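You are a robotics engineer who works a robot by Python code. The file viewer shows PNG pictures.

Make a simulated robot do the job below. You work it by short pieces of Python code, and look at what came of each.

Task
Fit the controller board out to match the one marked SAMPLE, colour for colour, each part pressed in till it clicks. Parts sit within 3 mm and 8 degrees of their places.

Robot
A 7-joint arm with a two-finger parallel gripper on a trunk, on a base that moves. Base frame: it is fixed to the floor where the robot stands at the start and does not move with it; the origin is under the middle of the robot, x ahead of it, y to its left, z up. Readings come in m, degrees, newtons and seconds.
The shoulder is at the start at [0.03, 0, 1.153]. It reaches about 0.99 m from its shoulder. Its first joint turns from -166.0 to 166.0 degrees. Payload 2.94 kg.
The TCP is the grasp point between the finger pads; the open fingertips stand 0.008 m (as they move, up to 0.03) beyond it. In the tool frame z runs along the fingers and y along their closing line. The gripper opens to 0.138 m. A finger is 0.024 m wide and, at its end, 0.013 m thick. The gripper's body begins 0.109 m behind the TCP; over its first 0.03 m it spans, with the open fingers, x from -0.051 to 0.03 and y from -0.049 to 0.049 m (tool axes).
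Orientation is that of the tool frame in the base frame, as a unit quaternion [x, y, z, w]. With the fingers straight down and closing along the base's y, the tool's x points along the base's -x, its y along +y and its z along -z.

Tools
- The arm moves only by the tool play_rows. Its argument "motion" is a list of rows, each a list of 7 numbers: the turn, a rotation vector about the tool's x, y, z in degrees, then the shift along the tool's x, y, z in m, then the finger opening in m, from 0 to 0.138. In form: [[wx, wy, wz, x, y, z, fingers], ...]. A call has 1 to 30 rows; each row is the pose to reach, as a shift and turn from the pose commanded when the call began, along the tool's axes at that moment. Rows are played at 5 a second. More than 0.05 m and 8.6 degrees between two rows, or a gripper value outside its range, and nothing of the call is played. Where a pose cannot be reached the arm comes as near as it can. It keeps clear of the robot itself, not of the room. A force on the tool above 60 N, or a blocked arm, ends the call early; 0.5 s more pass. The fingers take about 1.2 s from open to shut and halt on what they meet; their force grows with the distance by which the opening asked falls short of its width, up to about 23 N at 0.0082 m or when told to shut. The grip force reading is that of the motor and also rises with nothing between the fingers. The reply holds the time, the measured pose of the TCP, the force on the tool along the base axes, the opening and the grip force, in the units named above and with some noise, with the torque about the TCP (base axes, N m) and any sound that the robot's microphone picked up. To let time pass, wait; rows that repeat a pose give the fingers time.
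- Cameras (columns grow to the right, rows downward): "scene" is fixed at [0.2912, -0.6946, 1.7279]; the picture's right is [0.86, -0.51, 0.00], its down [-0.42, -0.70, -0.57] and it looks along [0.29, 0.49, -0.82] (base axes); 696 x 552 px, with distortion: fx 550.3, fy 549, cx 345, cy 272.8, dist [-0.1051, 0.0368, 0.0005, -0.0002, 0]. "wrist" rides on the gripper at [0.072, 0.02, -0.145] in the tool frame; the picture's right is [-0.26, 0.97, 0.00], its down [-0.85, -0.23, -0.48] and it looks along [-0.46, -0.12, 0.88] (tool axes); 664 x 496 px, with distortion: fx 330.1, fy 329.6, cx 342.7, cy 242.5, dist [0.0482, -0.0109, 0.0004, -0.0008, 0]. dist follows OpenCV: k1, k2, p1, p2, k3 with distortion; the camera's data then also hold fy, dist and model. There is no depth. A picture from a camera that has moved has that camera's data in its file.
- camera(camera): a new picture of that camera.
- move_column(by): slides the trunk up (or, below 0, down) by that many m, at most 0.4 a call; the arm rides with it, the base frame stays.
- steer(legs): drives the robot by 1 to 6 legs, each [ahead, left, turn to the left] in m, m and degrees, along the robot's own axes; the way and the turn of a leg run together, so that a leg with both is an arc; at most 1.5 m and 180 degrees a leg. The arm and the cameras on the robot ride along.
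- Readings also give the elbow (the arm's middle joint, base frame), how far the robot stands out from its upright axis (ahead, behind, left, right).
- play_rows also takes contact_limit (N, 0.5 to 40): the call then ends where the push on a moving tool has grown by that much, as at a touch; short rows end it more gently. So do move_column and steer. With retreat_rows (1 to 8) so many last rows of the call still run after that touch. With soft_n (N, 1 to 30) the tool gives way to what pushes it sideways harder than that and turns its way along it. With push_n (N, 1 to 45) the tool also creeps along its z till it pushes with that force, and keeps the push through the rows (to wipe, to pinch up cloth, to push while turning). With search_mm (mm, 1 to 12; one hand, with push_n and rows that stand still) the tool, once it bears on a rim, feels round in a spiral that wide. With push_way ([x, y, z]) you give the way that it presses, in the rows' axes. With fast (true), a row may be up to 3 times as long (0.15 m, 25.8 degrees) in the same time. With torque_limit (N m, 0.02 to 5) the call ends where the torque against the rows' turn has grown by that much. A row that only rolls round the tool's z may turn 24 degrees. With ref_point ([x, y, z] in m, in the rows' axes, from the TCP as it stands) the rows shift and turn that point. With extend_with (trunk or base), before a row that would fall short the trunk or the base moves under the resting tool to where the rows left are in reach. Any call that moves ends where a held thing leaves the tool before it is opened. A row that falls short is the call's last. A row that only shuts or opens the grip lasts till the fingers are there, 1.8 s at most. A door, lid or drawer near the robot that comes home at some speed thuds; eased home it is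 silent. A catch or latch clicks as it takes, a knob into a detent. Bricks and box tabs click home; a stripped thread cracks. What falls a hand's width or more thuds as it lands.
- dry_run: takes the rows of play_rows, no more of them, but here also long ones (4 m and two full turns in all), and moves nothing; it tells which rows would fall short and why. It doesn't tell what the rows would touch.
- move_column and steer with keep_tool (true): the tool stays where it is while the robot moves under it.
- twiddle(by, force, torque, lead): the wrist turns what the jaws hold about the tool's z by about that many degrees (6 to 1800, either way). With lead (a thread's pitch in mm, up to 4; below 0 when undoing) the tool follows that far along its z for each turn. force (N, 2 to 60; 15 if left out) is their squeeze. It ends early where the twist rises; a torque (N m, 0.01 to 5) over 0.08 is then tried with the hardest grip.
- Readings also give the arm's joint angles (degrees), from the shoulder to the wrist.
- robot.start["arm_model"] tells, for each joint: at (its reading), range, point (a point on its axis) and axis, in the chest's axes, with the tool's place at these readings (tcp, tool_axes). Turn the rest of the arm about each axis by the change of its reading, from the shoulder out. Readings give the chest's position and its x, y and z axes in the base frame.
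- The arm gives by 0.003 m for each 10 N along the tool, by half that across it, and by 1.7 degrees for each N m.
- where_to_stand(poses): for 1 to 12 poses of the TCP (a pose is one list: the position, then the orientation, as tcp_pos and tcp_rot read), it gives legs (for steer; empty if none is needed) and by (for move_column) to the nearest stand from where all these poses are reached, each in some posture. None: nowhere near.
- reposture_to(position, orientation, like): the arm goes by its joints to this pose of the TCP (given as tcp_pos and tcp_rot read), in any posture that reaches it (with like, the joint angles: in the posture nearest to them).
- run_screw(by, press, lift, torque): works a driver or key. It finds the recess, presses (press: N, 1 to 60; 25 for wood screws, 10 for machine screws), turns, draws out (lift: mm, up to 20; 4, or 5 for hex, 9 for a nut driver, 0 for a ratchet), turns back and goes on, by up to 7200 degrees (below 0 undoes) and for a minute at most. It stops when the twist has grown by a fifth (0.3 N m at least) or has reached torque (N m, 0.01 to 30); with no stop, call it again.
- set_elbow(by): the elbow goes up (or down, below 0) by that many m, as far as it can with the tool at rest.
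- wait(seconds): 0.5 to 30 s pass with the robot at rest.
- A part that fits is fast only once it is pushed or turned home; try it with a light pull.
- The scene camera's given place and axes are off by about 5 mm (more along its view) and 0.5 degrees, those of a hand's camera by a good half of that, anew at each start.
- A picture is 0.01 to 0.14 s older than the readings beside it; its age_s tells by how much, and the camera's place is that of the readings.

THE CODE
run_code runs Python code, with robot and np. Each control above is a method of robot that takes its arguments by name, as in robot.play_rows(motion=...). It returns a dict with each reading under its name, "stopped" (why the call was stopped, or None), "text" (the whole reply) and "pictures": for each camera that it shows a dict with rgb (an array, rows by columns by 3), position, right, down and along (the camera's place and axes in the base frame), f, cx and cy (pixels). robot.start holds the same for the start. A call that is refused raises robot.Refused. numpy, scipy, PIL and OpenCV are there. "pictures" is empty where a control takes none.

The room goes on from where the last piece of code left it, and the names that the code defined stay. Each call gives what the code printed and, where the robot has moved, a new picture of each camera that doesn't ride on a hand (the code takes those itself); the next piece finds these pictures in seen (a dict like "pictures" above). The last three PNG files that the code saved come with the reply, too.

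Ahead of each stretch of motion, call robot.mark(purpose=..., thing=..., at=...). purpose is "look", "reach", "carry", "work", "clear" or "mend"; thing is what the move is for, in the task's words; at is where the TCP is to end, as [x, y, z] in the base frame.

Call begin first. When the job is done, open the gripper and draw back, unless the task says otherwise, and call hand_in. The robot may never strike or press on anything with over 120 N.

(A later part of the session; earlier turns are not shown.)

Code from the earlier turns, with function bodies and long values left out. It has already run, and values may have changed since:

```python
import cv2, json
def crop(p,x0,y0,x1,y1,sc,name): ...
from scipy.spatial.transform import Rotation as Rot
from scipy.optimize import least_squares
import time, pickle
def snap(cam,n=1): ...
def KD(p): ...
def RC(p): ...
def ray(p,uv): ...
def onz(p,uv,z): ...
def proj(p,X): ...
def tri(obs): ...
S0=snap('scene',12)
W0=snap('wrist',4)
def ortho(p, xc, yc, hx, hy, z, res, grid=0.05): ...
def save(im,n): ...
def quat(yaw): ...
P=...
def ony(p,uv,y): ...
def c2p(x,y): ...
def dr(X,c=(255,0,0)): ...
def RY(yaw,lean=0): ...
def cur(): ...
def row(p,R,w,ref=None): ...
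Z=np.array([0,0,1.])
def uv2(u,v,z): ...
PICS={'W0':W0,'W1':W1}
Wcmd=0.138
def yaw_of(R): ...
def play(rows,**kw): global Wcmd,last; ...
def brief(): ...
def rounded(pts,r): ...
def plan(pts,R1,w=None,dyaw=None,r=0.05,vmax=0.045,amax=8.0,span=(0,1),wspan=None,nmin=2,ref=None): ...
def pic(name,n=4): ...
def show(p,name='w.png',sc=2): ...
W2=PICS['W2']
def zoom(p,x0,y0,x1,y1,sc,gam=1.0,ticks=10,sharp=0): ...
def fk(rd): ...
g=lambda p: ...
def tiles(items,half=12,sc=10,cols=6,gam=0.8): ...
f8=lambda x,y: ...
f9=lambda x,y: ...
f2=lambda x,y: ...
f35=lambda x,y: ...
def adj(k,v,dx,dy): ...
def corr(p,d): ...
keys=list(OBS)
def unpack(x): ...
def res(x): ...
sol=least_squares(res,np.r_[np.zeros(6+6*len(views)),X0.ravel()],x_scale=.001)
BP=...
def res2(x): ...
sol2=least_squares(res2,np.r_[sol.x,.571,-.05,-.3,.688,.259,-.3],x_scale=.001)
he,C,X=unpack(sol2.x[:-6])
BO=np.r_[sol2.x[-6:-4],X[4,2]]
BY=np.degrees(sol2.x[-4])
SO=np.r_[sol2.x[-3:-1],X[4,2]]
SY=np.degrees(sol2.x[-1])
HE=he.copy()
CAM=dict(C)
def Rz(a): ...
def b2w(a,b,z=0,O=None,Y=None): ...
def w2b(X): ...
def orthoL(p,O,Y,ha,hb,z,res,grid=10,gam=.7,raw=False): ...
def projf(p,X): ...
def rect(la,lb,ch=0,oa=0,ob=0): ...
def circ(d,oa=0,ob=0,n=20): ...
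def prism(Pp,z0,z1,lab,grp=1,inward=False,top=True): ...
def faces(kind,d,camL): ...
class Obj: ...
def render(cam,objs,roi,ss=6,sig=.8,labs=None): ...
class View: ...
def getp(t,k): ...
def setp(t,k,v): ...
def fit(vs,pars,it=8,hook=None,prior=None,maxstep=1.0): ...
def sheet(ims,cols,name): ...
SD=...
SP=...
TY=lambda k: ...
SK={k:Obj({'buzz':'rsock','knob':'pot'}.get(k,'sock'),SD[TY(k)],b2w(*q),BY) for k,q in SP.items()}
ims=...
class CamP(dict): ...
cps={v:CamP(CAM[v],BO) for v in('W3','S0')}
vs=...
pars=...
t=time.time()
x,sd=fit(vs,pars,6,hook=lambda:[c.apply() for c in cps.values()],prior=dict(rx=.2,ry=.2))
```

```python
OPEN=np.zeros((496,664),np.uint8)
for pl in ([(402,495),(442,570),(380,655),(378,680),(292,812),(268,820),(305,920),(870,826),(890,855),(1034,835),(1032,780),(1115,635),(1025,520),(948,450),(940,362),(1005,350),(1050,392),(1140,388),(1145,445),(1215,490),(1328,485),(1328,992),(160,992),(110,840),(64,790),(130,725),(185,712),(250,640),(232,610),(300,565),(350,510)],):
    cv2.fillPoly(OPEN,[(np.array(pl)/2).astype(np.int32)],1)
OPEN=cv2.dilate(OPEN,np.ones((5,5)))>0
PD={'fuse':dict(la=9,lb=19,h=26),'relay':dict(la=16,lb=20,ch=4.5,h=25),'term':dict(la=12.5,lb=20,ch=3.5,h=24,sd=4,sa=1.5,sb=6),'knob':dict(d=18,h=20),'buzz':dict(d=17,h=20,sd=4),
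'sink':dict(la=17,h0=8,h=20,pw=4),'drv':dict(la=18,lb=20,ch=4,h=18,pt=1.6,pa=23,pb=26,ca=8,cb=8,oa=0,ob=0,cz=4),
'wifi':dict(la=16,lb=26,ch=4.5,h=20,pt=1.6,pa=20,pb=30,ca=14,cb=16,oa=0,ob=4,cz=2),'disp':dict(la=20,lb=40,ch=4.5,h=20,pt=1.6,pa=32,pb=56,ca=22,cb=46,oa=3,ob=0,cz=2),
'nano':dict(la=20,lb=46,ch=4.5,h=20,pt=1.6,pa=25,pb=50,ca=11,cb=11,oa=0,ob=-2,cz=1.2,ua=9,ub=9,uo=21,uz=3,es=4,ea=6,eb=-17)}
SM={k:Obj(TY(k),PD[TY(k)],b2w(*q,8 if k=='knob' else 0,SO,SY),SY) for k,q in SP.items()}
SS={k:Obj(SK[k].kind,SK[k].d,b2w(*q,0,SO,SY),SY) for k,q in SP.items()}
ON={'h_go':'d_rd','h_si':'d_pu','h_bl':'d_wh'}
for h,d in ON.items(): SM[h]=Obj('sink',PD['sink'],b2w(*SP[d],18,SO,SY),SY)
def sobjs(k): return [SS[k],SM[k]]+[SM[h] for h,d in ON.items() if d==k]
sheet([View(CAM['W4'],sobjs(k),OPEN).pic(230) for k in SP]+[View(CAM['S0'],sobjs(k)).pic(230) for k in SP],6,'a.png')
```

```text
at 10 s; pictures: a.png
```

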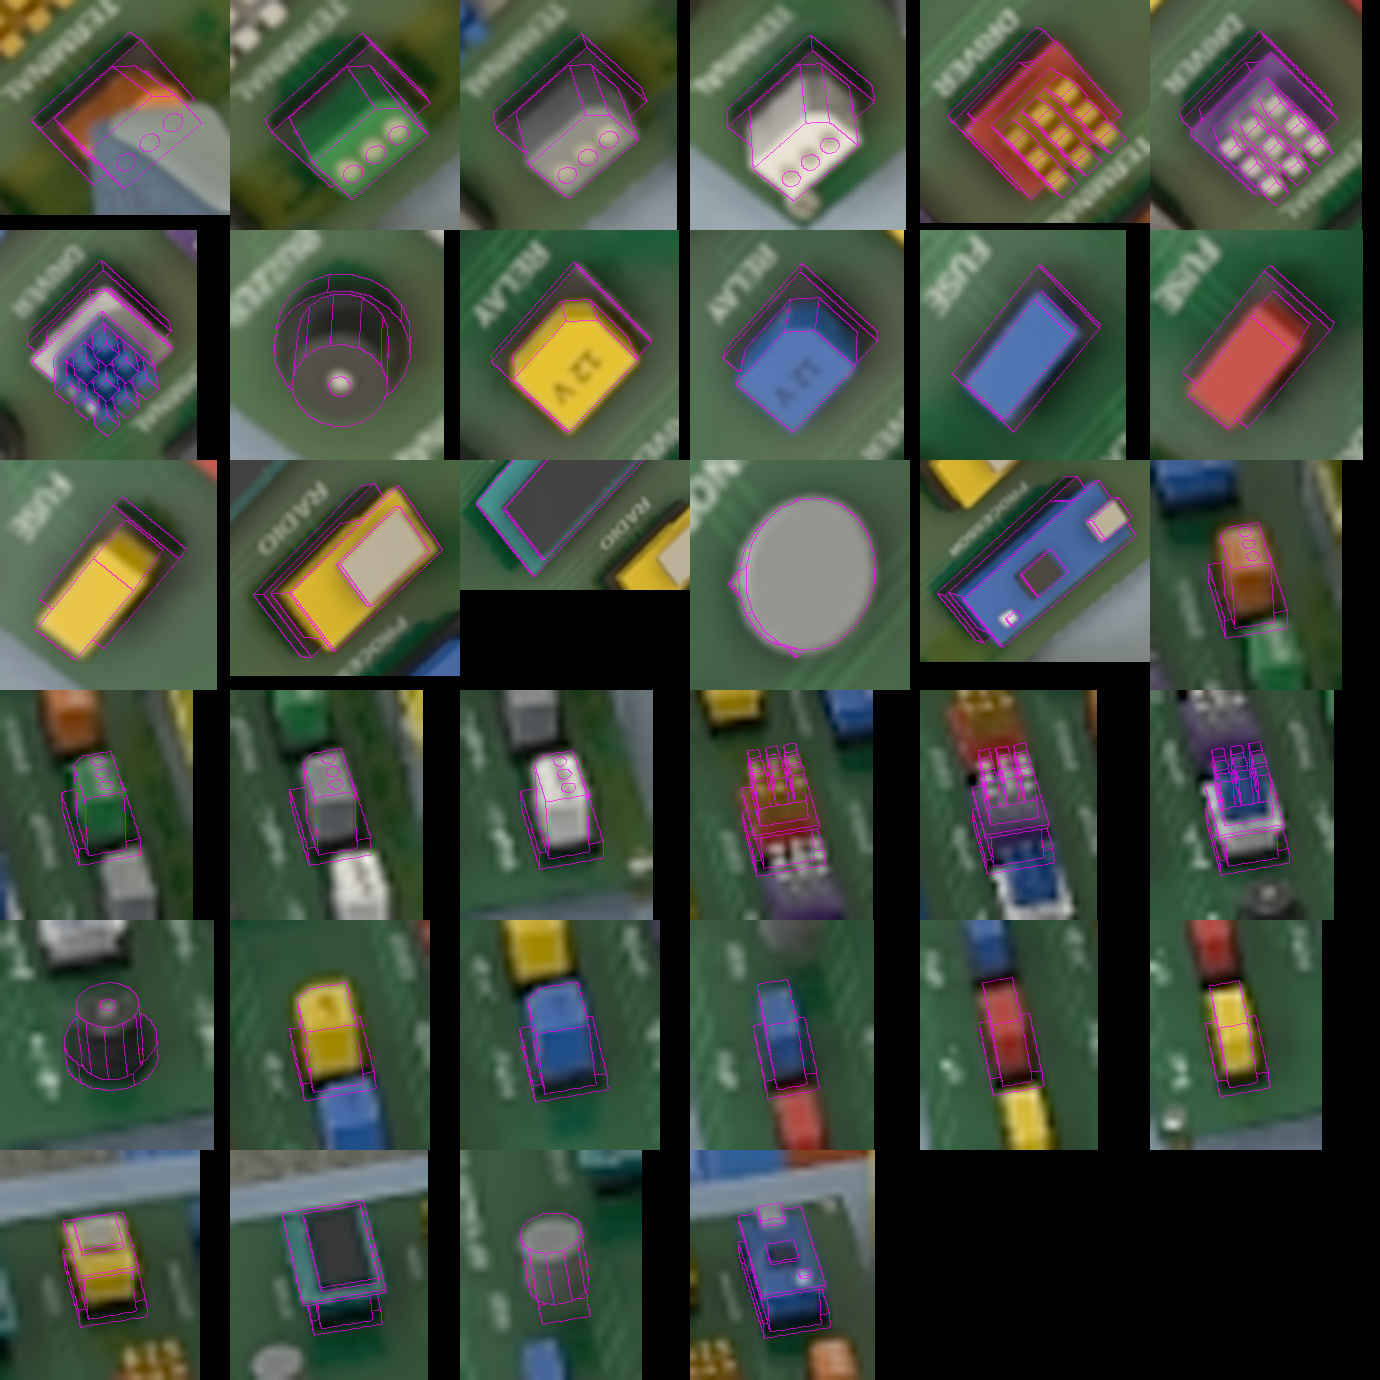

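```python
def render(cam,objs,roi,ss=6,sig=.8,labs=None):
    x0,y0,x1,y1=roi; H,W=y1-y0,x1-x0; L=np.zeros((H*ss,W*ss),np.uint8); labs={} if labs is None else labs
    for oi,o in enumerate(objs):
        M=o.M(); camL=(cam['position']-o.pos)@M*1000; FF=[]
        for Pp,nr,lab in faces(o.kind,o.d,camL):
            Ps=Pp if isinstance(Pp,list) else [Pp]
            if nr@(camL-Ps[0][0])>0: FF.append((Ps,lab))
        Q=np.vstack([q for Ps,_ in FF for q in Ps]); Q[:,2]=np.maximum(Q[:,2],getattr(o,'zlo',-99))
        uv=projf(cam,o.pos+Q@M.T/1000)
        uv=np.round((((uv-[x0,y0])+.5)*ss-.5)*16).astype(np.int32); k=0
        for Ps,lab in FF:
            pl=[]
            for q in Ps: pl.append(uv[k:k+len(q)]); k+=len(q)
            cv2.fillPoly(L,pl,labs.setdefault((oi,lab),len(labs)+1),8,4)
    n=len(labs)+1; idx=(np.arange(H*ss)//ss)[:,None]*W+(np.arange(W*ss)//ss)[None]
    cov=(np.bincount((idx*n+L).ravel(),minlength=H*W*n).reshape(H,W,n)/ss/ss).astype(np.float32)
    return cv2.GaussianBlur(cov,(0,0),sig).reshape(H,W,n),L
for k in SP:
    if k!='knob': SM[k].zlo=7
rd2=lambda d:{a:round(b,1) for a,b in d.items()}
t=time.time()
cp=CamP(CAM['W4'],SO); W4keep=dict(CAM['W4'])
for rep in range(2):
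  for ty in ('fuse','relay','term','knob','buzz','drv','wifi','disp','nano'):
    ks=[k for k in SP if TY(k)==ty and k!='t_or']
    vs=[View(CAM['W4'],sobjs(k),OPEN) for k in ks]+[View(CAM['S0'],sobjs(k)) for k in ks]
    skip=('pt','oa' if ty!='disp' else '')+(('la','lb','ch','ca','cb','ob','cz') if ty=='drv' else ('la','lb','ch') if ty=='disp' else ())
    pars=[(PD[ty],c) for c in PD[ty] if c not in skip]+([(PD['sink'],c) for c in PD['sink']] if ty=='drv' else [])
    fit(vs,pars,3)
    if rep: print(ty,rd2(PD[ty]))
  if not rep:
    print(fit([View(CAM['W4'],sobjs(k),OPEN) for k in SP],cp.pars()[:2],3,hook=cp.apply))
print(rd2(PD['sink']),time.time()-t)
sheet([View(CAM['W4'],sobjs(k),OPEN).pic(230) for k in SP]+[View(CAM['S0'],sobjs(k)).pic(230) for k in SP],6,'a.png')
```

```text
(array([-0.0269,  0.0095]), array([0.0098, 0.0112]))
fuse {'la': 10.3, 'lb': 18.9, 'h': 22.9}
relay {'la': 16.5, 'lb': 20.3, 'ch': 4.2, 'h': 25.0}
term {'la': 13.3, 'lb': 21.3, 'ch': 3.1, 'h': 22.2, 'sd': 4.7, 'sa': 1.2, 'sb': 6.3}
knob {'d': 18.2, 'h': 17.8}
buzz {'d': 18.6, 'h': 18.1, 'sd': 3.6}
drv {'la': 18, 'lb': 20, 'ch': 4, 'h': 17.8, 'pt': 1.6, 'pa': 22.4, 'pb': 26.6, 'ca': 8, 'cb': 8, 'oa': 0, 'ob': 0, 'cz': 4}
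wifi {'la': 15.2, 'lb': 25.0, 'ch': 0.5, 'h': 17.8, 'pt': 1.6, 'pa': 18.9, 'pb': 29.4, 'ca': 13.4, 'cb': 16.2, 'oa': 0, 'ob': 4.0, 'cz': 3.2}
disp {'la': 20, 'lb': 40, 'ch': 4.5, 'h': 19.1, 'pt': 1.6, 'pa': 30.6, 'pb': 55.2, 'ca': 22.6, 'cb': 45.3, 'oa': 2.3, 'ob': -0.7, 'cz': 4.4}
nano {'la': 20.7, 'lb': 45.8, 'ch': 5.2, 'h': 18.4, 'pt': 1.6, 'pa': 23.8, 'pb': 49.3, 'ca': 11.8, 'cb': 11.7, 'oa': 0, 'ob': -3.0, 'cz': 2.1, 'ua': 9.3, 'ub': 7.9, 'uo': 20.6, 'uz': 3.7, 'es': 4.3, 'ea': 5.3, 'eb': -18.0}
{'la': 15.7, 'h0': 12.5, 'h': 21.9, 'pw': 2.5} 11.193015098571777
at 10 s; pictures: a.png
```

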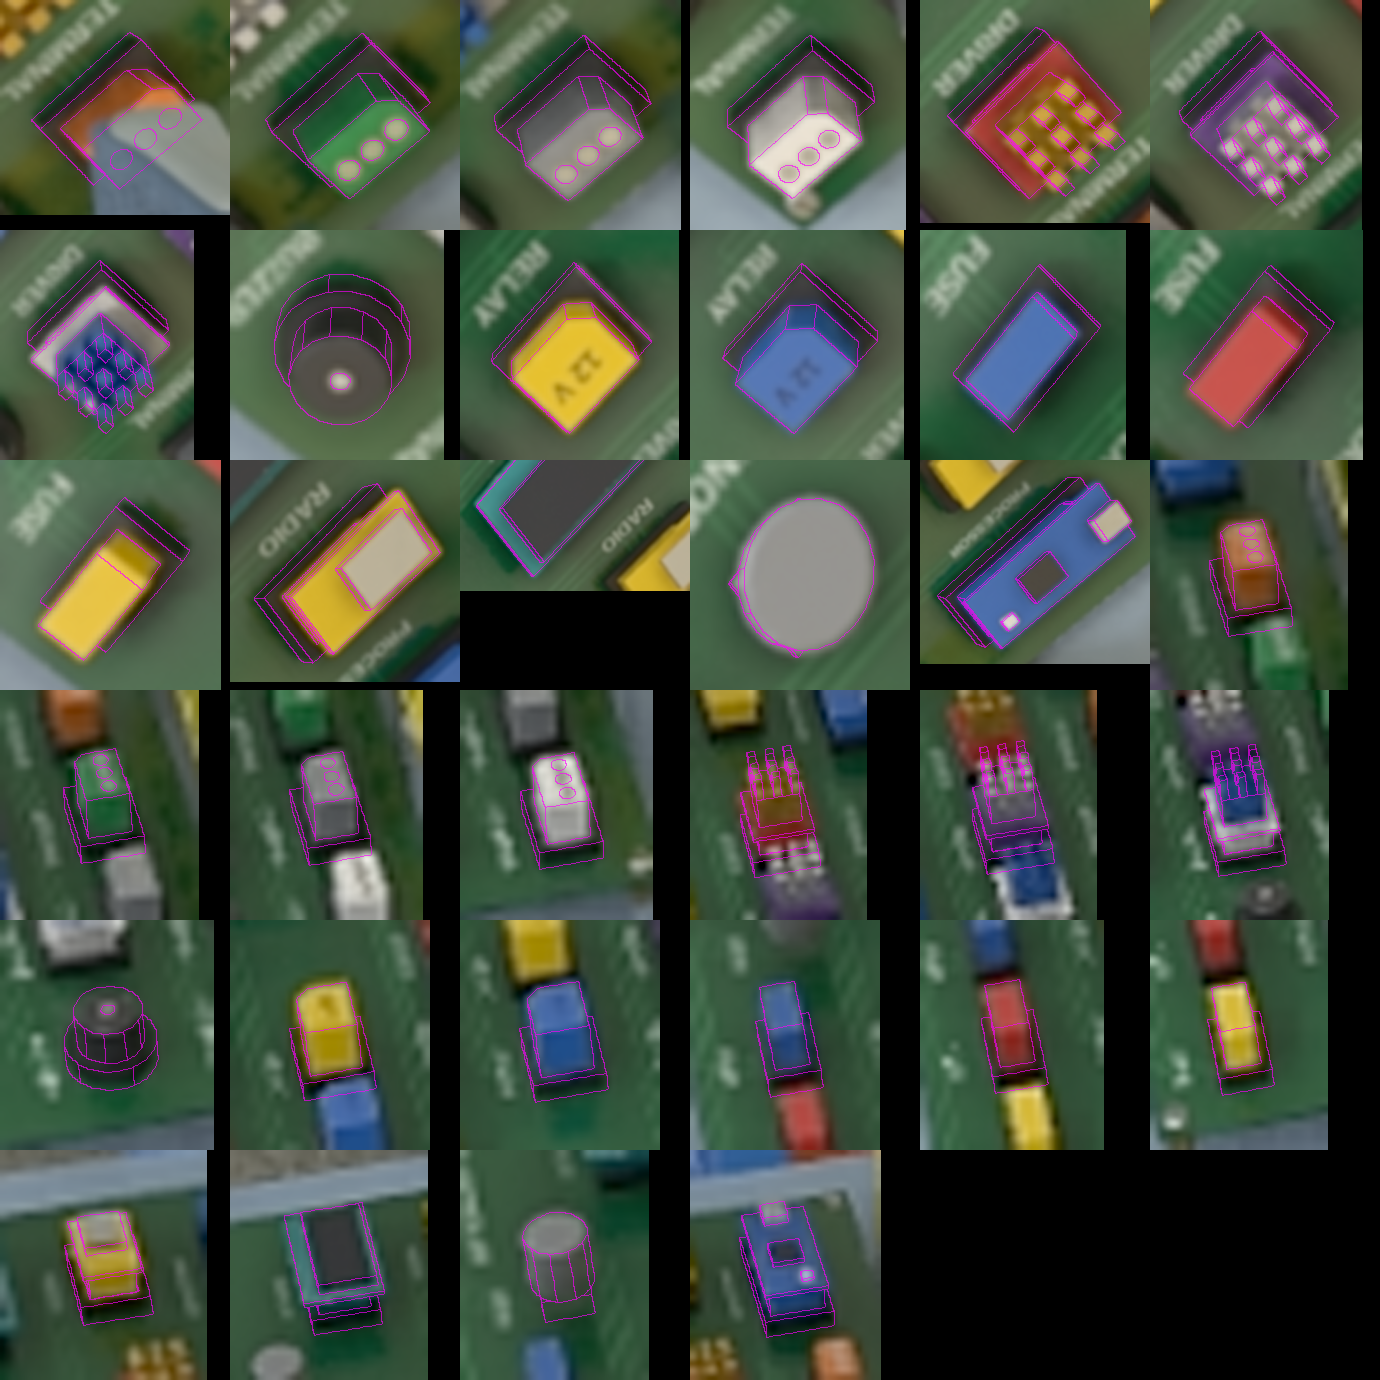

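```python
PD['fuse'].update(la=9.5,lb=19,h=23); PD['relay'].update(la=16,lb=20,ch=4.3,h=25); PD['term'].update(la=13,lb=21,ch=3.3,h=22,sd=4.4,sa=1.3,sb=6.3); PD['knob'].update(d=18,h=18); PD['buzz'].update(d=17.5,h=18)
PD['drv'].update(la=18,lb=21,h=18,pa=22,pb=26); PD['wifi'].update(la=16,lb=26,ch=4.4,h=18,pa=20,pb=30); PD['sink'].update(la=17,h0=11,h=20,pw=3.6); PD['disp'].update(h=19,pa=30.5,pb=54.5,cz=3,ob=0)
TZ=0.8215
Y0={'nano':-77,'t_or':-75,'h_si':-35,'t_gy':-100,'d_wh':60,'f_rd':-25,'t_gn':-70,'knob':0,'disp':-13,'wifi':-10,'f_bl':10,'r_bl':100,'buzz':0,'d_rd':92,'t_wh':40,'h_go':35,'h_bl':-30,'d_pu':-35,'f_ye':23,'r_ye':-92}
def visible(cam,o,mask):
    uv=projf(cam,o.pos+[0,0,.012]); H,W=cam['rgb'].shape[:2]
    return 8<uv[0]<W-8 and 8<uv[1]<H-8 and (mask is None or not mask[int(uv[1])-5:int(uv[1])+6,int(uv[0])-5:int(uv[0])+6].any())
LP={}; ims=[]; t=time.time()
def lviews(o,names=('S0','W2','W3','W4')): return [View(CAM[v],[o],None if v[0]=='S' else OPEN) for v in names if visible(CAM[v],o,None if v[0]=='S' else OPEN)]
for k,(x,y) in P.items():
    X=onz(CAM['S0'],proj(S0,[x,y,.84]),TZ+PD[TY(k)]['h']/2000+(0.006 if TY(k) in('disp','drv') else 0)); X[2]=TZ
    o=LP[k]=Obj(TY(k),PD[TY(k)],X,Y0[k]); vs=lviews(o)
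    pars=[(o,'x'),(o,'y')]+([] if k in('knob','buzz') else [(o,'yaw')])
    for v in vs: v.sig*=2
    fit(vs,pars,4); vs=lviews(o); fit(vs,pars,6)
    print(k,o.pos,round(o.yaw,1),[round(v.rms(),1) for v in vs]); ims+=[v.pic(170) for v in vs]
print(time.time()-t); sheet(ims,8,'a.png')
```

```text
nano [ 0.7536 -0.0567  0.8215] -78.6 [7.1, 5.6, 6.2]
t_or [ 0.7533 -0.1295  0.8215] -78.2 [8.7, 9.5, 8.0]
h_si [ 0.798  -0.204   0.8215] -35.4 [11.8, 8.6]
t_gy [ 0.8875 -0.2331  0.8215] -84.9 [5.0]
d_wh [ 0.7028 -0.2641  0.8215] 57.8 [8.0, 9.3]
f_rd [ 0.7878 -0.3291  0.8215] -22.6 [9.9, 11.3, 12.7]
t_gn [ 0.8438 -0.3717  0.8215] -71.2 [7.6, 6.6]
knob [ 0.5949 -0.248   0.8215] 0 [5.9, 5.1, 7.9]
disp [ 0.6453 -0.3865  0.8215] -13.2 [7.0, 5.4]
wifi [ 0.8207 -0.4745  0.8215] -17.4 [9.8, 9.2]
f_bl [ 0.4314 -0.2661  0.8215] -4.1 [9.7, 9.3]
r_bl [ 0.4569 -0.3316  0.8215] 88.3 [6.6, 3.8, 6.7, 6.6]
buzz [ 0.5414 -0.3764  0.8215] 0 [7.4, 3.0, 9.9]
d_rd [ 0.7426 -0.4791  0.8215] 94.9 [7.1, 7.5, 8.8]
t_wh [ 0.6387 -0.5064  0.8215] 36.3 [7.1, 5.6]
h_go [ 0.7056 -0.5366  0.8215] 35.8 [14.0, 12.5]
h_bl [ 0.7471 -0.5725  0.8215] -28.6 [11.7, 12.6]
d_pu [ 0.4822 -0.4962  0.8215] -38.9 [5.7, 4.6]
f_ye [ 0.3629 -0.4523  0.8215] 24.0 [12.1, 12.6]
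r_ye [ 0.6315 -0.6059  0.8215] -89.1 [11.4, 10.6, 8.6]
6.626360893249512
at 10 s; pictures: a.png
```

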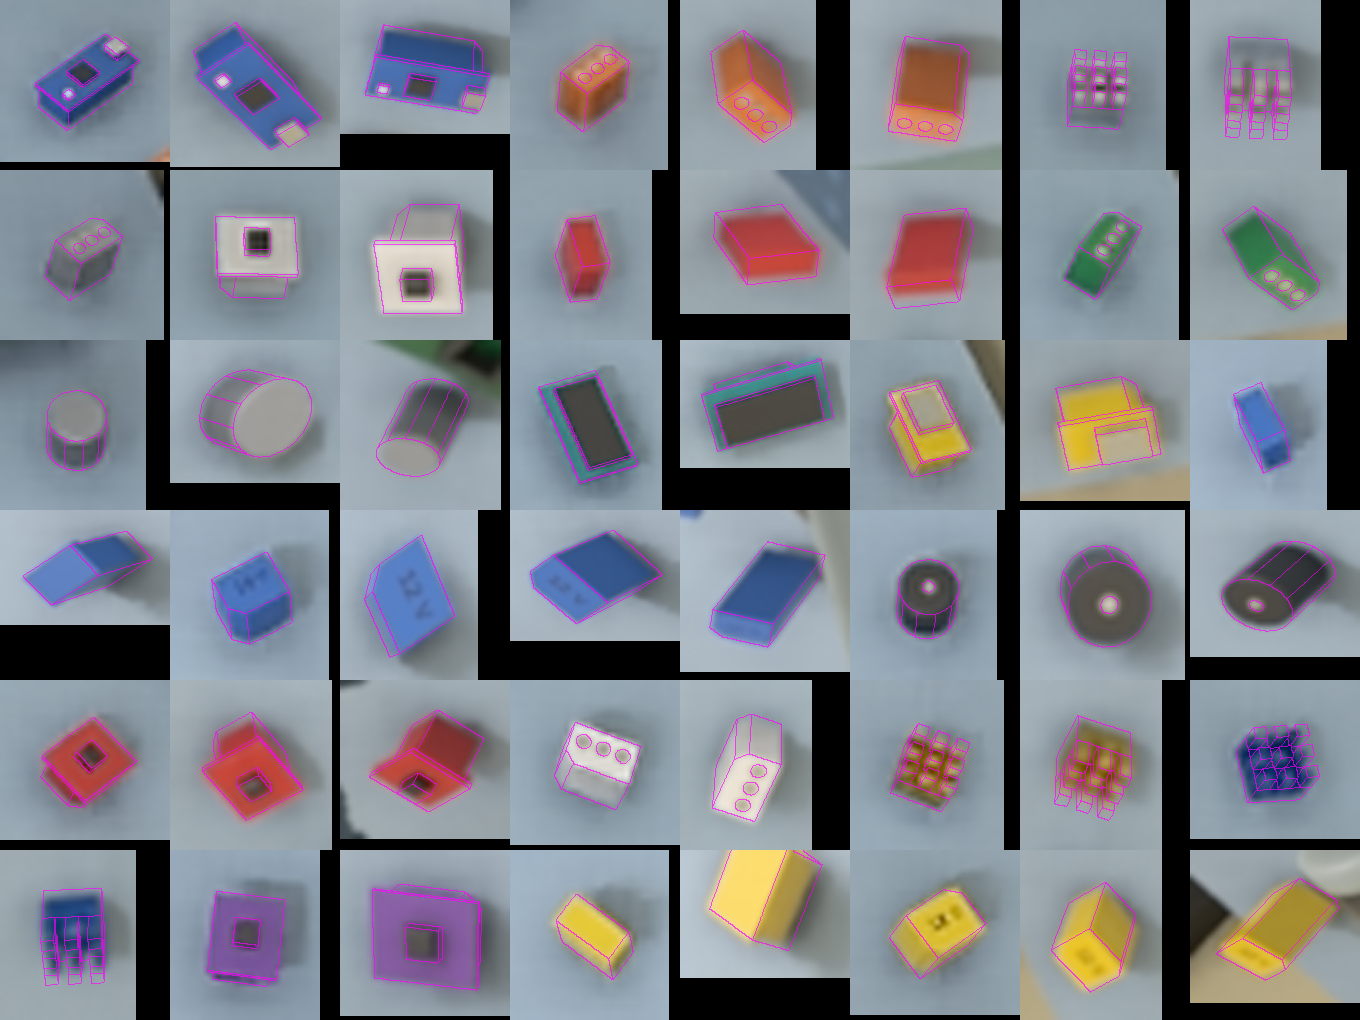

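```python
import copy
ims=[]
for k,o in LP.items():
    if TY(k) in('knob','buzz','sink','fuse'): continue
    o2=Obj(o.kind,o.d,o.pos,o.yaw+180); vs=lviews(o2); fit(vs,[(o2,'x'),(o2,'y'),(o2,'yaw')],5)
    print(k,round(o.yaw),[round(v.rms(),1) for v in lviews(o)],[round(v.rms(),1) for v in vs])
def zc(cam,X,half,sc,gam=.75,sharp=1,stretch=False):
    u,v=projf(cam,X); im=zoom(cam,u-half,v-half,u+half+.01,v+half+.01,sc,gam,0,sharp); return im
sheet([zc(CAM[v],LP[k].pos+[0,0,.01],20,10) for k,v in [('d_wh','S0'),('d_wh','W3'),('d_pu','S0'),('d_rd','S0'),('d_rd','W2'),('d_rd','W3'),('d_pu','W2')]]+[zc(corr(W0,HE),LP['d_pu'].pos+[0,0,.01],20,10),zc(corr(W0,HE),LP['d_rd'].pos+[0,0,.01],20,10)],3,'a.png')
```

```text
nano -79 [7.1, 5.6, 6.2] [13.8, 16.7, 14.0]
t_or -78 [8.7, 9.5, 8.0] [7.7, 7.3, 8.1]
t_gy -85 [5.0] [4.2]
d_wh 58 [8.0, 9.3] [7.8, 9.3]
t_gn -71 [7.6, 6.6] [9.8, 8.7]
disp -13 [7.0, 5.4] [7.2, 6.9]
wifi -17 [9.8, 9.2] [13.8, 13.7]
r_bl 88 [6.6, 3.8, 6.7, 6.6] [7.8, 6.2, 7.9, 6.6]
d_rd 95 [7.1, 7.5, 8.8] [7.7, 8.5, 9.5]
t_wh 36 [7.1, 5.6] [11.9, 10.5]
d_pu -39 [5.7, 4.6] [5.5, 4.7]
r_ye -89 [11.4, 10.6, 8.6] [9.2, 8.9, 9.2]
at 10 s; pictures: a.png
```

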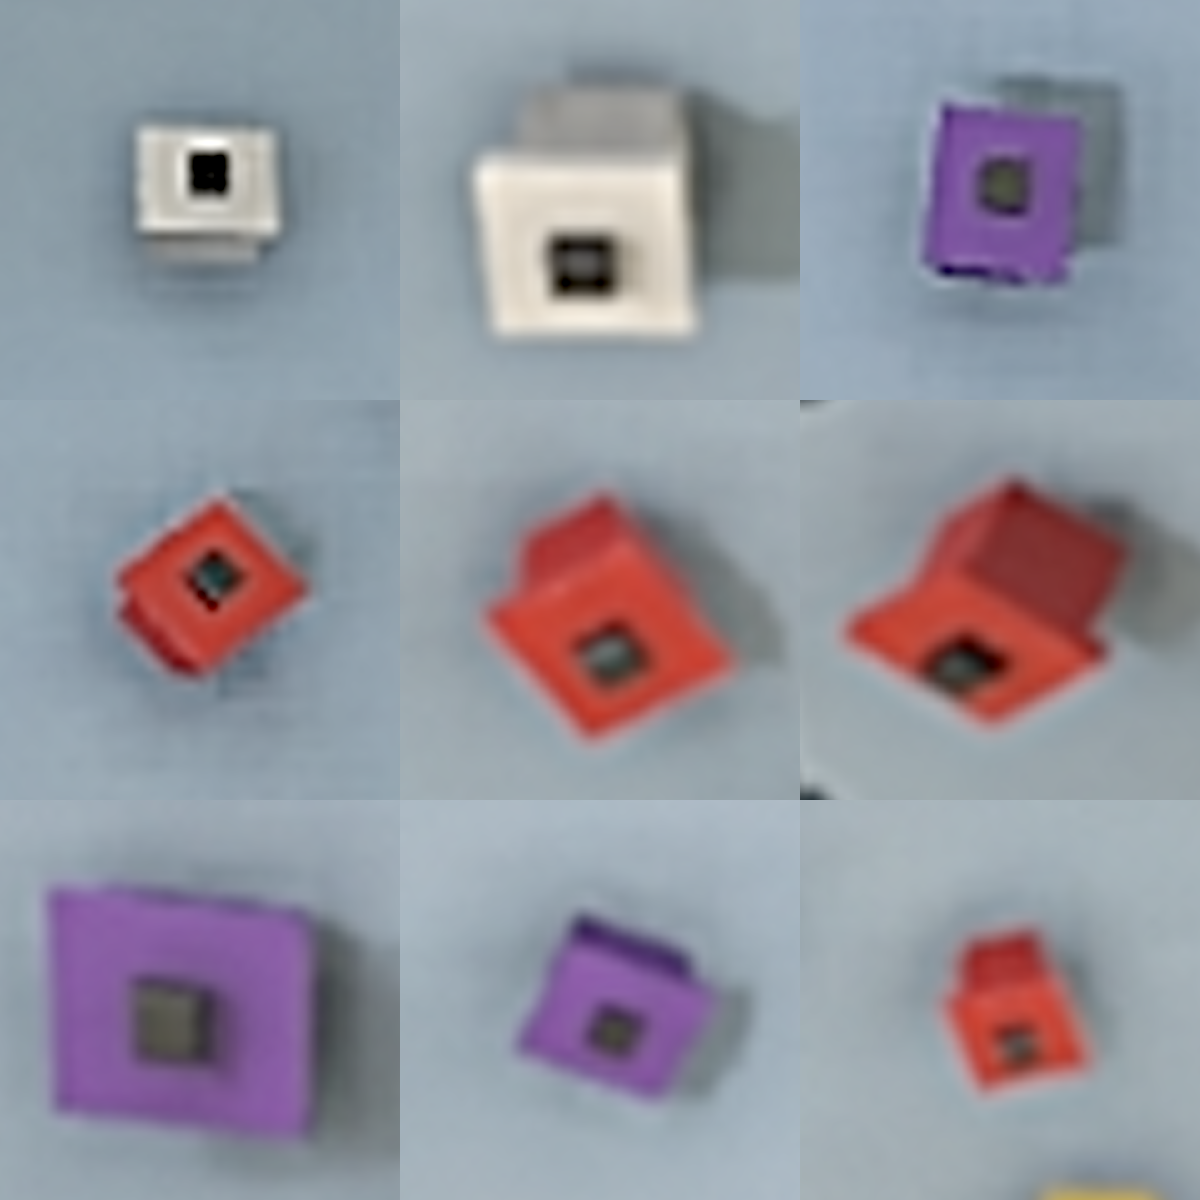

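```python
for k in('t_or','t_gy','r_ye'): LP[k].yaw+=180
def plan(pts,R1,w=None,dyaw=None,r=0.05,vmax=0.045,amax=8.0,span=(0,1),wspan=None,ref=None,head=(.4,.8),tail=(.75,.45,.15)):
    p0,Ra=ref or cur(); C=rounded([p0]+list(pts),r)
    s=np.r_[0,np.cumsum(np.linalg.norm(np.diff(C,axis=0),axis=1))]; L=max(s[-1],1e-9)
    if dyaw is None: dyaw=(yaw_of(R1)-yaw_of(Ra)+180)%360-180
    res=((Rot.from_euler('z',dyaw,degrees=True)*Ra).inv()*R1).as_rotvec()
    if w is None: w=Wcmd
    wspan=wspan or span
    g=np.linspace(0,1,400); fr=np.clip((g-span[0])/(span[1]-span[0]),0,1)
    ang=np.hypot(dyaw,np.degrees(np.linalg.norm(res)))
    cost=np.r_[0,np.cumsum(np.maximum(np.diff(g)*L/vmax,np.diff(fr)*ang/amax))]; T=cost[-1]
    v=np.r_[head,np.ones(max(0,int(np.ceil(T-sum(head)-sum(tail))))),tail]
    tt=np.cumsum(v)/v.sum()*T; rows=[]
    for t in tt:
        f=np.interp(t,cost,g); p=np.array([np.interp(f*L,s,C[:,k]) for k in range(3)])
        a=np.interp(f,g,fr); b=np.clip((f-wspan[0])/(wspan[1]-wspan[0]),0,1)
        R=Rot.from_euler('z',dyaw*a,degrees=True)*Ra*Rot.from_rotvec(res*a)
        rows.append(row(p,R,Wcmd+(w-Wcmd)*b,(p0,Ra)))
    return rows
NAME={'nano':'blue processor','wifi':'yellow radio','disp':'teal display','knob':'grey knob','buzz':'black buzzer'}
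for k in P:
    if k not in NAME: NAME[k]={'or':'orange','gn':'green','gy':'grey','wh':'white','rd':'red','pu':'purple','ye':'yellow','bl':'blue','si':'silver','go':'gold'}[k[2:]]+' '+{'t':'terminal','d':'driver','r':'relay','f':'fuse','h':'heat sink'}[k[0]]
print('sign top',tri([(CAM['S0'],f9(955,405)),(CAM['W4'],f2(868,633))]))
o=LP['nano']; T=o.pos+[0,0,.072]
robot.mark(purpose='reach',thing=NAME['nano'],at=list(o.pos+[0,0,.04]))
rows=plan([T+[-.005,.015,.075],T],RY(o.yaw+90),w=0.040,span=(0,.85),r=.07); print(len(rows),robot.dry_run(motion=rows)['text'])
play(rows); brief(); p=pic('nano_h',6); show(p,'a.png')
```

```text
sign top (array([0.7667, 0.1509, 0.9104]), [array([ 0.08, -0.09]), array([-0.28, -0.2 ])])
12 every row is in reach
t 13.2 p [ 0.7517 -0.0537  0.8949] yaw 10.91 tilt [ 0.14 -0.22] F [-0.8, -0.6, -0.4] T [0.02, -0.01, 0.02] w 0.0396 g 0.1 q [-6.8, 61.6, 32.6, 63.7, -32.4, 63.0, 11.6] {"joints allow a turn about the tool's z of": [200.0, -190.0]}
at 13 s; pictures: scene, a.png
```

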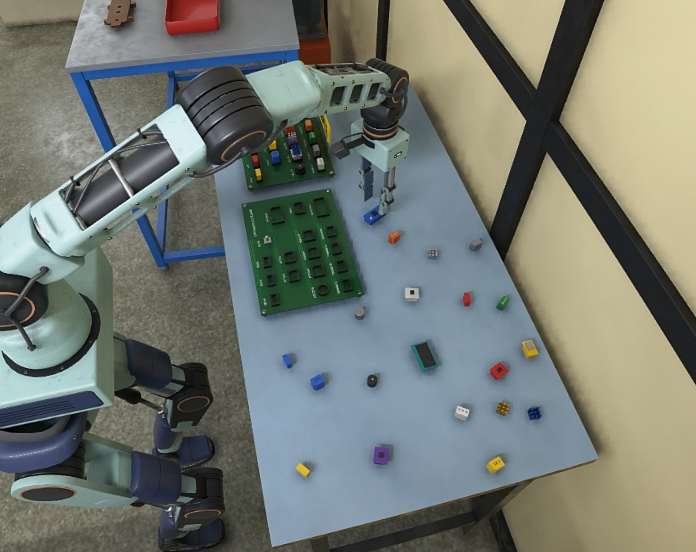

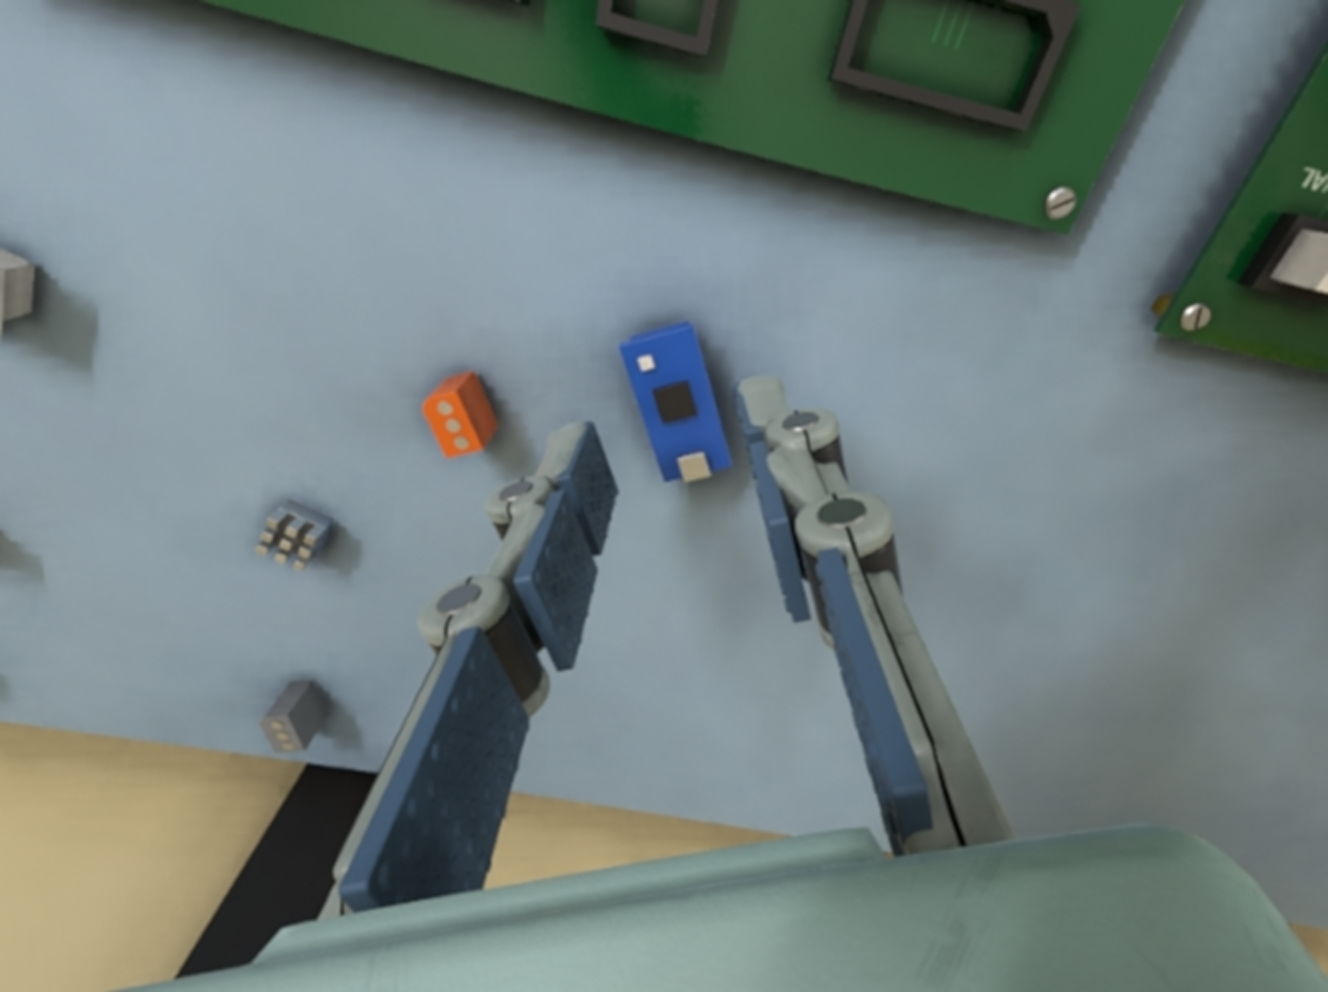

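```python
p=PICS['nano_h']
sheet([zoom(W2,155,235,235,335,7,.7),zoom(W2,455,165,535,265,7,.7),zoom(p,250,195,330,295,7,.7),zoom(p,350,170,430,270,7,.7)],2,'a.png')
c=corr(p,HE)
sheet([zc(c,LP[k].pos+[0,0,.01],30,8) for k in('t_or','t_gy','h_si','d_wh')],2,'b.png')
```

```text
at 13 s; pictures: a.png, b.png
```

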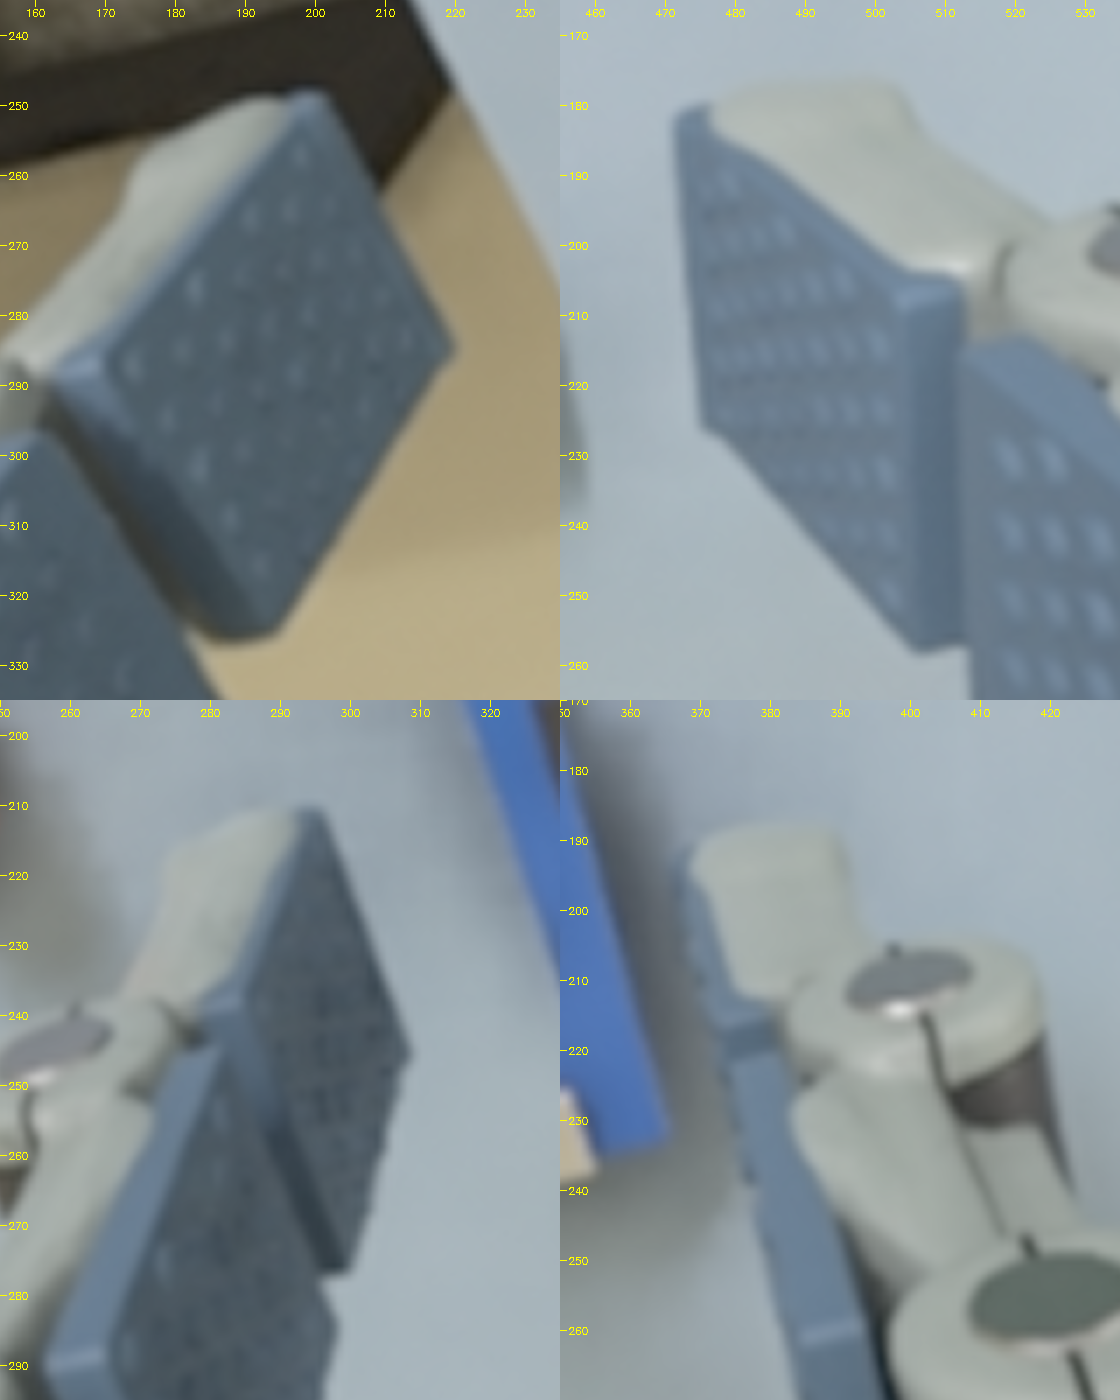

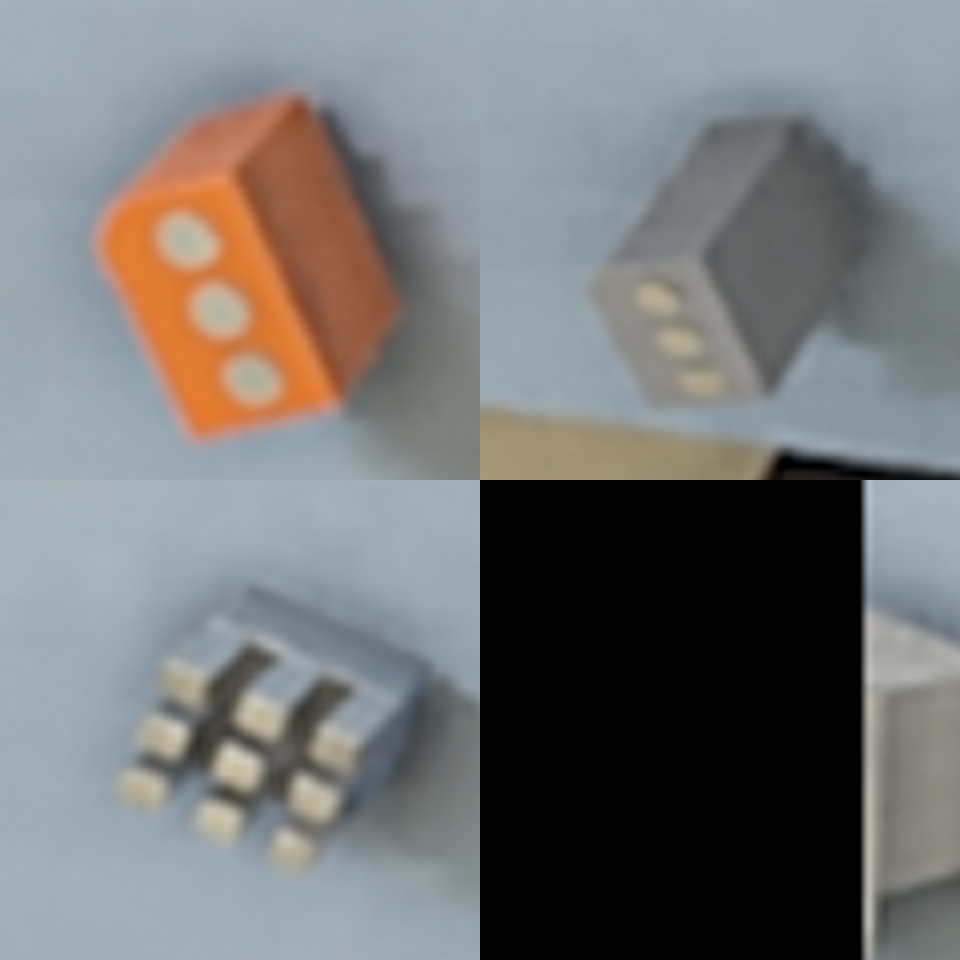

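```python
Mn=Rot.from_rotvec([-19.9,-26.0,102.8],degrees=True).as_matrix()
NOM=dict(position=np.array([.0722,.0202,-.1455]),right=Mn[:,0],down=Mn[:,1],along=Mn[:,2],**{k:W2[k] for k in('f','fy','cx','cy','dist')})
FO=[(0,-1,1,0,(201.3,247.5)),(0,-1,-1,0,(220.5,285)),(0,-1,1,1,(169.5,286)),(0,-1,-1,1,(193.8,326.3)),(0,1,1,0,(471,181.3)),(0,1,-1,0,(475,226)),(0,1,1,1,(503,208)),(0,1,-1,1,(505.5,259)),
(1,-1,1,0,(295.5,209.8)),(1,-1,-1,0,(309,245.3)),(1,-1,1,1,(284.8,237.5)),(1,-1,-1,1,(300,277)),(1,1,1,0,(367.7,192)),(1,1,1,1,(375,216))]
def rf(x):
    c=corr(NOM,x[:6]); hx,pl,z0,z1,dw=x[6:]; r=[(x[:3]-HE[:3])/.0025,(x[3:6]-HE[3:])/.0025,[(z0-.008)/.001,dw/.001]]
    for i,sy,sx,b,uv in FO: r.append((projf(c,[sx*hx,sy*((.138,.0396)[i]/2+dw),(z0,z1)[i]-b*pl])-uv)/.5)
    return np.concatenate(r)
s=least_squares(rf,np.r_[HE,.012,.025,.008,.028,0],x_scale=.001); print(s.x,np.sqrt(np.diag(np.linalg.inv(s.jac.T@s.jac))),np.round(s.fun,1),corr(NOM,s.x[:6])['position'],sep='\n')
p=PICS['nano_h']; R=Rot.from_quat(p['rot']); print(R.inv().apply(p['position']-p['tcp']),(R.inv()*Rot.from_matrix(RC(p))).as_rotvec(degrees=True))
for he_ in(HE,s.x[:6]):
    c=corr(p,he_); o=Obj('nano',PD['nano'],LP['nano'].pos,LP['nano'].yaw); o2=Obj('sock',SD['nano'],SK['nano'].pos,BY)
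    for q in(o,o2):
        fit([View(c,[q],sig=2.5,band=6,pad=12)],[(q,'x'),(q,'y')],5); fit([View(c,[q])],[(q,'x'),(q,'y'),(q,'yaw')],5)
    print(o.pos-LP['nano'].pos,o.yaw,o2.pos-SK['nano'].pos,o2.yaw)
sheet([View(c,[q]).pic(500) for q in(o,o2)],2,'a.png')
```

```text
[ 0.0034 -0.0029 -0.0023  0.0064 -0.0021 -0.0052  0.012   0.0346  0.008   0.03    0.0019]
[0.0004 0.0006 0.0009 0.0022 0.0021 0.001  0.0001 0.0003 0.0009 0.001  0.0002]
[ 0.6 -0.5 -0.3  2.9  0.6 -0.4 -0.   1.9 -1.2  0.7 -0.7 -2.7  0.8  0.4  2.9  0.5  2.  -0.5  1.6 -2.1 -0.3  0.9 -0.5  1.9 -1.8  0.3 -3.1 -0.1  0.6 -0.2  1.7
  0.7  1.2 -1.3 -3.8  0.3]
[ 0.0748  0.0245 -0.1462]
[ 0.0717  0.0195 -0.1444] [-19.9796 -25.9144 102.7603]
[0.0019 0.0014 0.    ] -78.72041443112408 [0.0018 0.0005 0.    ] -17.196152465389467
[-0.0012  0.0034  0.    ] -78.5418319327442 [-0.0011  0.0024  0.    ] -17.22859335868344
at 13 s; pictures: a.png
```

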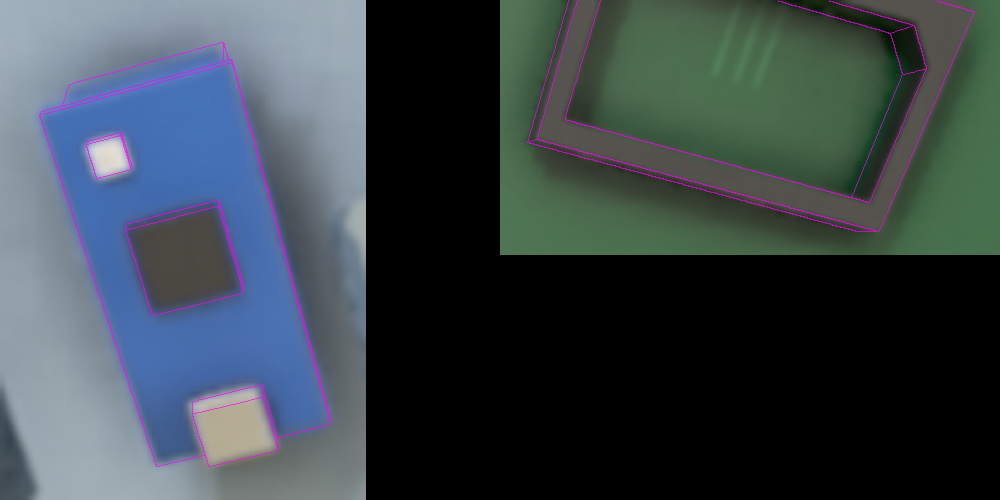

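```python
def rf(x):
    c=corr(NOM,x[:6]); hx,pl,z0,z1,dw,dw1,t0,t1,hb=x[6:]; r=[(x[:3]-HE[:3])/.0025,(x[3:6]-HE[3:])/.0025,[(z0-.008)/.001,dw/.002,dw1/.002,t0/.002,t1/.002,(hx-.012)/.0005,(hb-hx)/.0005]]
    for i,sy,sx,b,uv in FO: r.append((projf(c,[sx*(hx,hb)[b],sy*((.138,.0396)[i]/2+(dw,dw1)[i]+b*(t0,t1)[i]),(z0,z1)[i]-b*pl])-uv)/.5)
    return np.concatenate(r)
s=least_squares(rf,np.r_[HE,.012,.025,.008,.028,0,0,0,0,.012],x_scale=.001); print(s.x,np.sqrt(np.diag(np.linalg.inv(s.jac.T@s.jac))),np.round(s.fun,1),corr(NOM,s.x[:6])['position'],sep='\n')
HE2=s.x[:6].copy(); TC=corr(NOM,HE2)
def tool_of(c):
    M=RC(c)@RC(TC).T; return c['position']-M@TC['position'],Rot.from_matrix(M)
def cam_of(p,pos,R):
    q=dict(p); M=R.as_matrix(); q['position']=np.array(pos)+M@TC['position']; q['right'],q['down'],q['along']=(M@RC(TC)).T; return q
c=corr(p,HE2); cp=CamP(c,LP['nano'].pos)
obs=[LP[k] for k in('nano','t_or','h_si','t_gy')]+[SK['nano'],SK['t_or']]
fit([View(c,[o],sig=2.5,band=6,pad=12) for o in obs],cp.pars()[:2],5,hook=cp.apply)
vs=[View(c,[o]) for o in obs]; print(fit(vs,cp.pars(),8,hook=cp.apply,prior=dict(rx=.1,ry=.1)))
tp,tR=tool_of(c); print(tp,tp-p['tcp'],yaw_of(tR),np.degrees(tR.apply(Z)[:2])); print(tR.inv().apply(LP['nano'].pos-tp))
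sheet([v.pic(400) for v in vs],3,'a.png'); CAM['nano_h']=c
for v in('W2','W3','W4'):
    tp,tR=tool_of(CAM[v]); print(v,tp-PICS[v]['tcp'],(tR*Rot.from_quat(PICS[v]['rot']).inv()).as_rotvec(degrees=True))
```

```text
[ 0.0034 -0.0038 -0.0008  0.0021 -0.0021 -0.0047  0.0121  0.0332  0.0077  0.0295  0.0008  0.001   0.0011  0.0012  0.0118]
[0.0004 0.0006 0.0021 0.0023 0.0021 0.001  0.0002 0.0005 0.001  0.0011 0.0009 0.0003 0.0002 0.0002 0.0002]
[ 0.6 -0.9  0.3  1.2  0.6 -0.2 -0.3  0.4  0.5  0.5  0.6  0.1 -0.6 -0.4  0.8  0.8 -1.4  0.2  0.4  1.9 -0.8  0.4  0.3  0.1  0.1  1.2  0.5  0.6  0.2 -0.1 -0.1
 -1.   0.7 -1.2  0.1 -0.3 -0.1 -1.3 -0.6 -1.6 -0.4]
[ 0.0749  0.0245 -0.1444]
(array([ 0.0559, -3.1277,  1.3135, -0.4381,  0.119 , -0.3457]), array([0.0182, 0.0185, 0.0196, 0.0376, 0.0492, 0.0166]))
[ 0.7525 -0.0568  0.8964] [ 0.0008 -0.0031  0.0015] 10.775107441873086 [ 0.0595 -0.3823]
[-0.0011  0.0004  0.0749]
W2 [ 0.0012 -0.0039  0.0031] [-0.2135 -0.0876  0.0563]
W3 [ 0.0008 -0.0039  0.0036] [ 0.0428  0.1272 -0.0868]
W4 [-0.0004 -0.0022  0.0015] [-0.2915 -0.0916 -0.0852]
at 13 s; pictures: a.png
```

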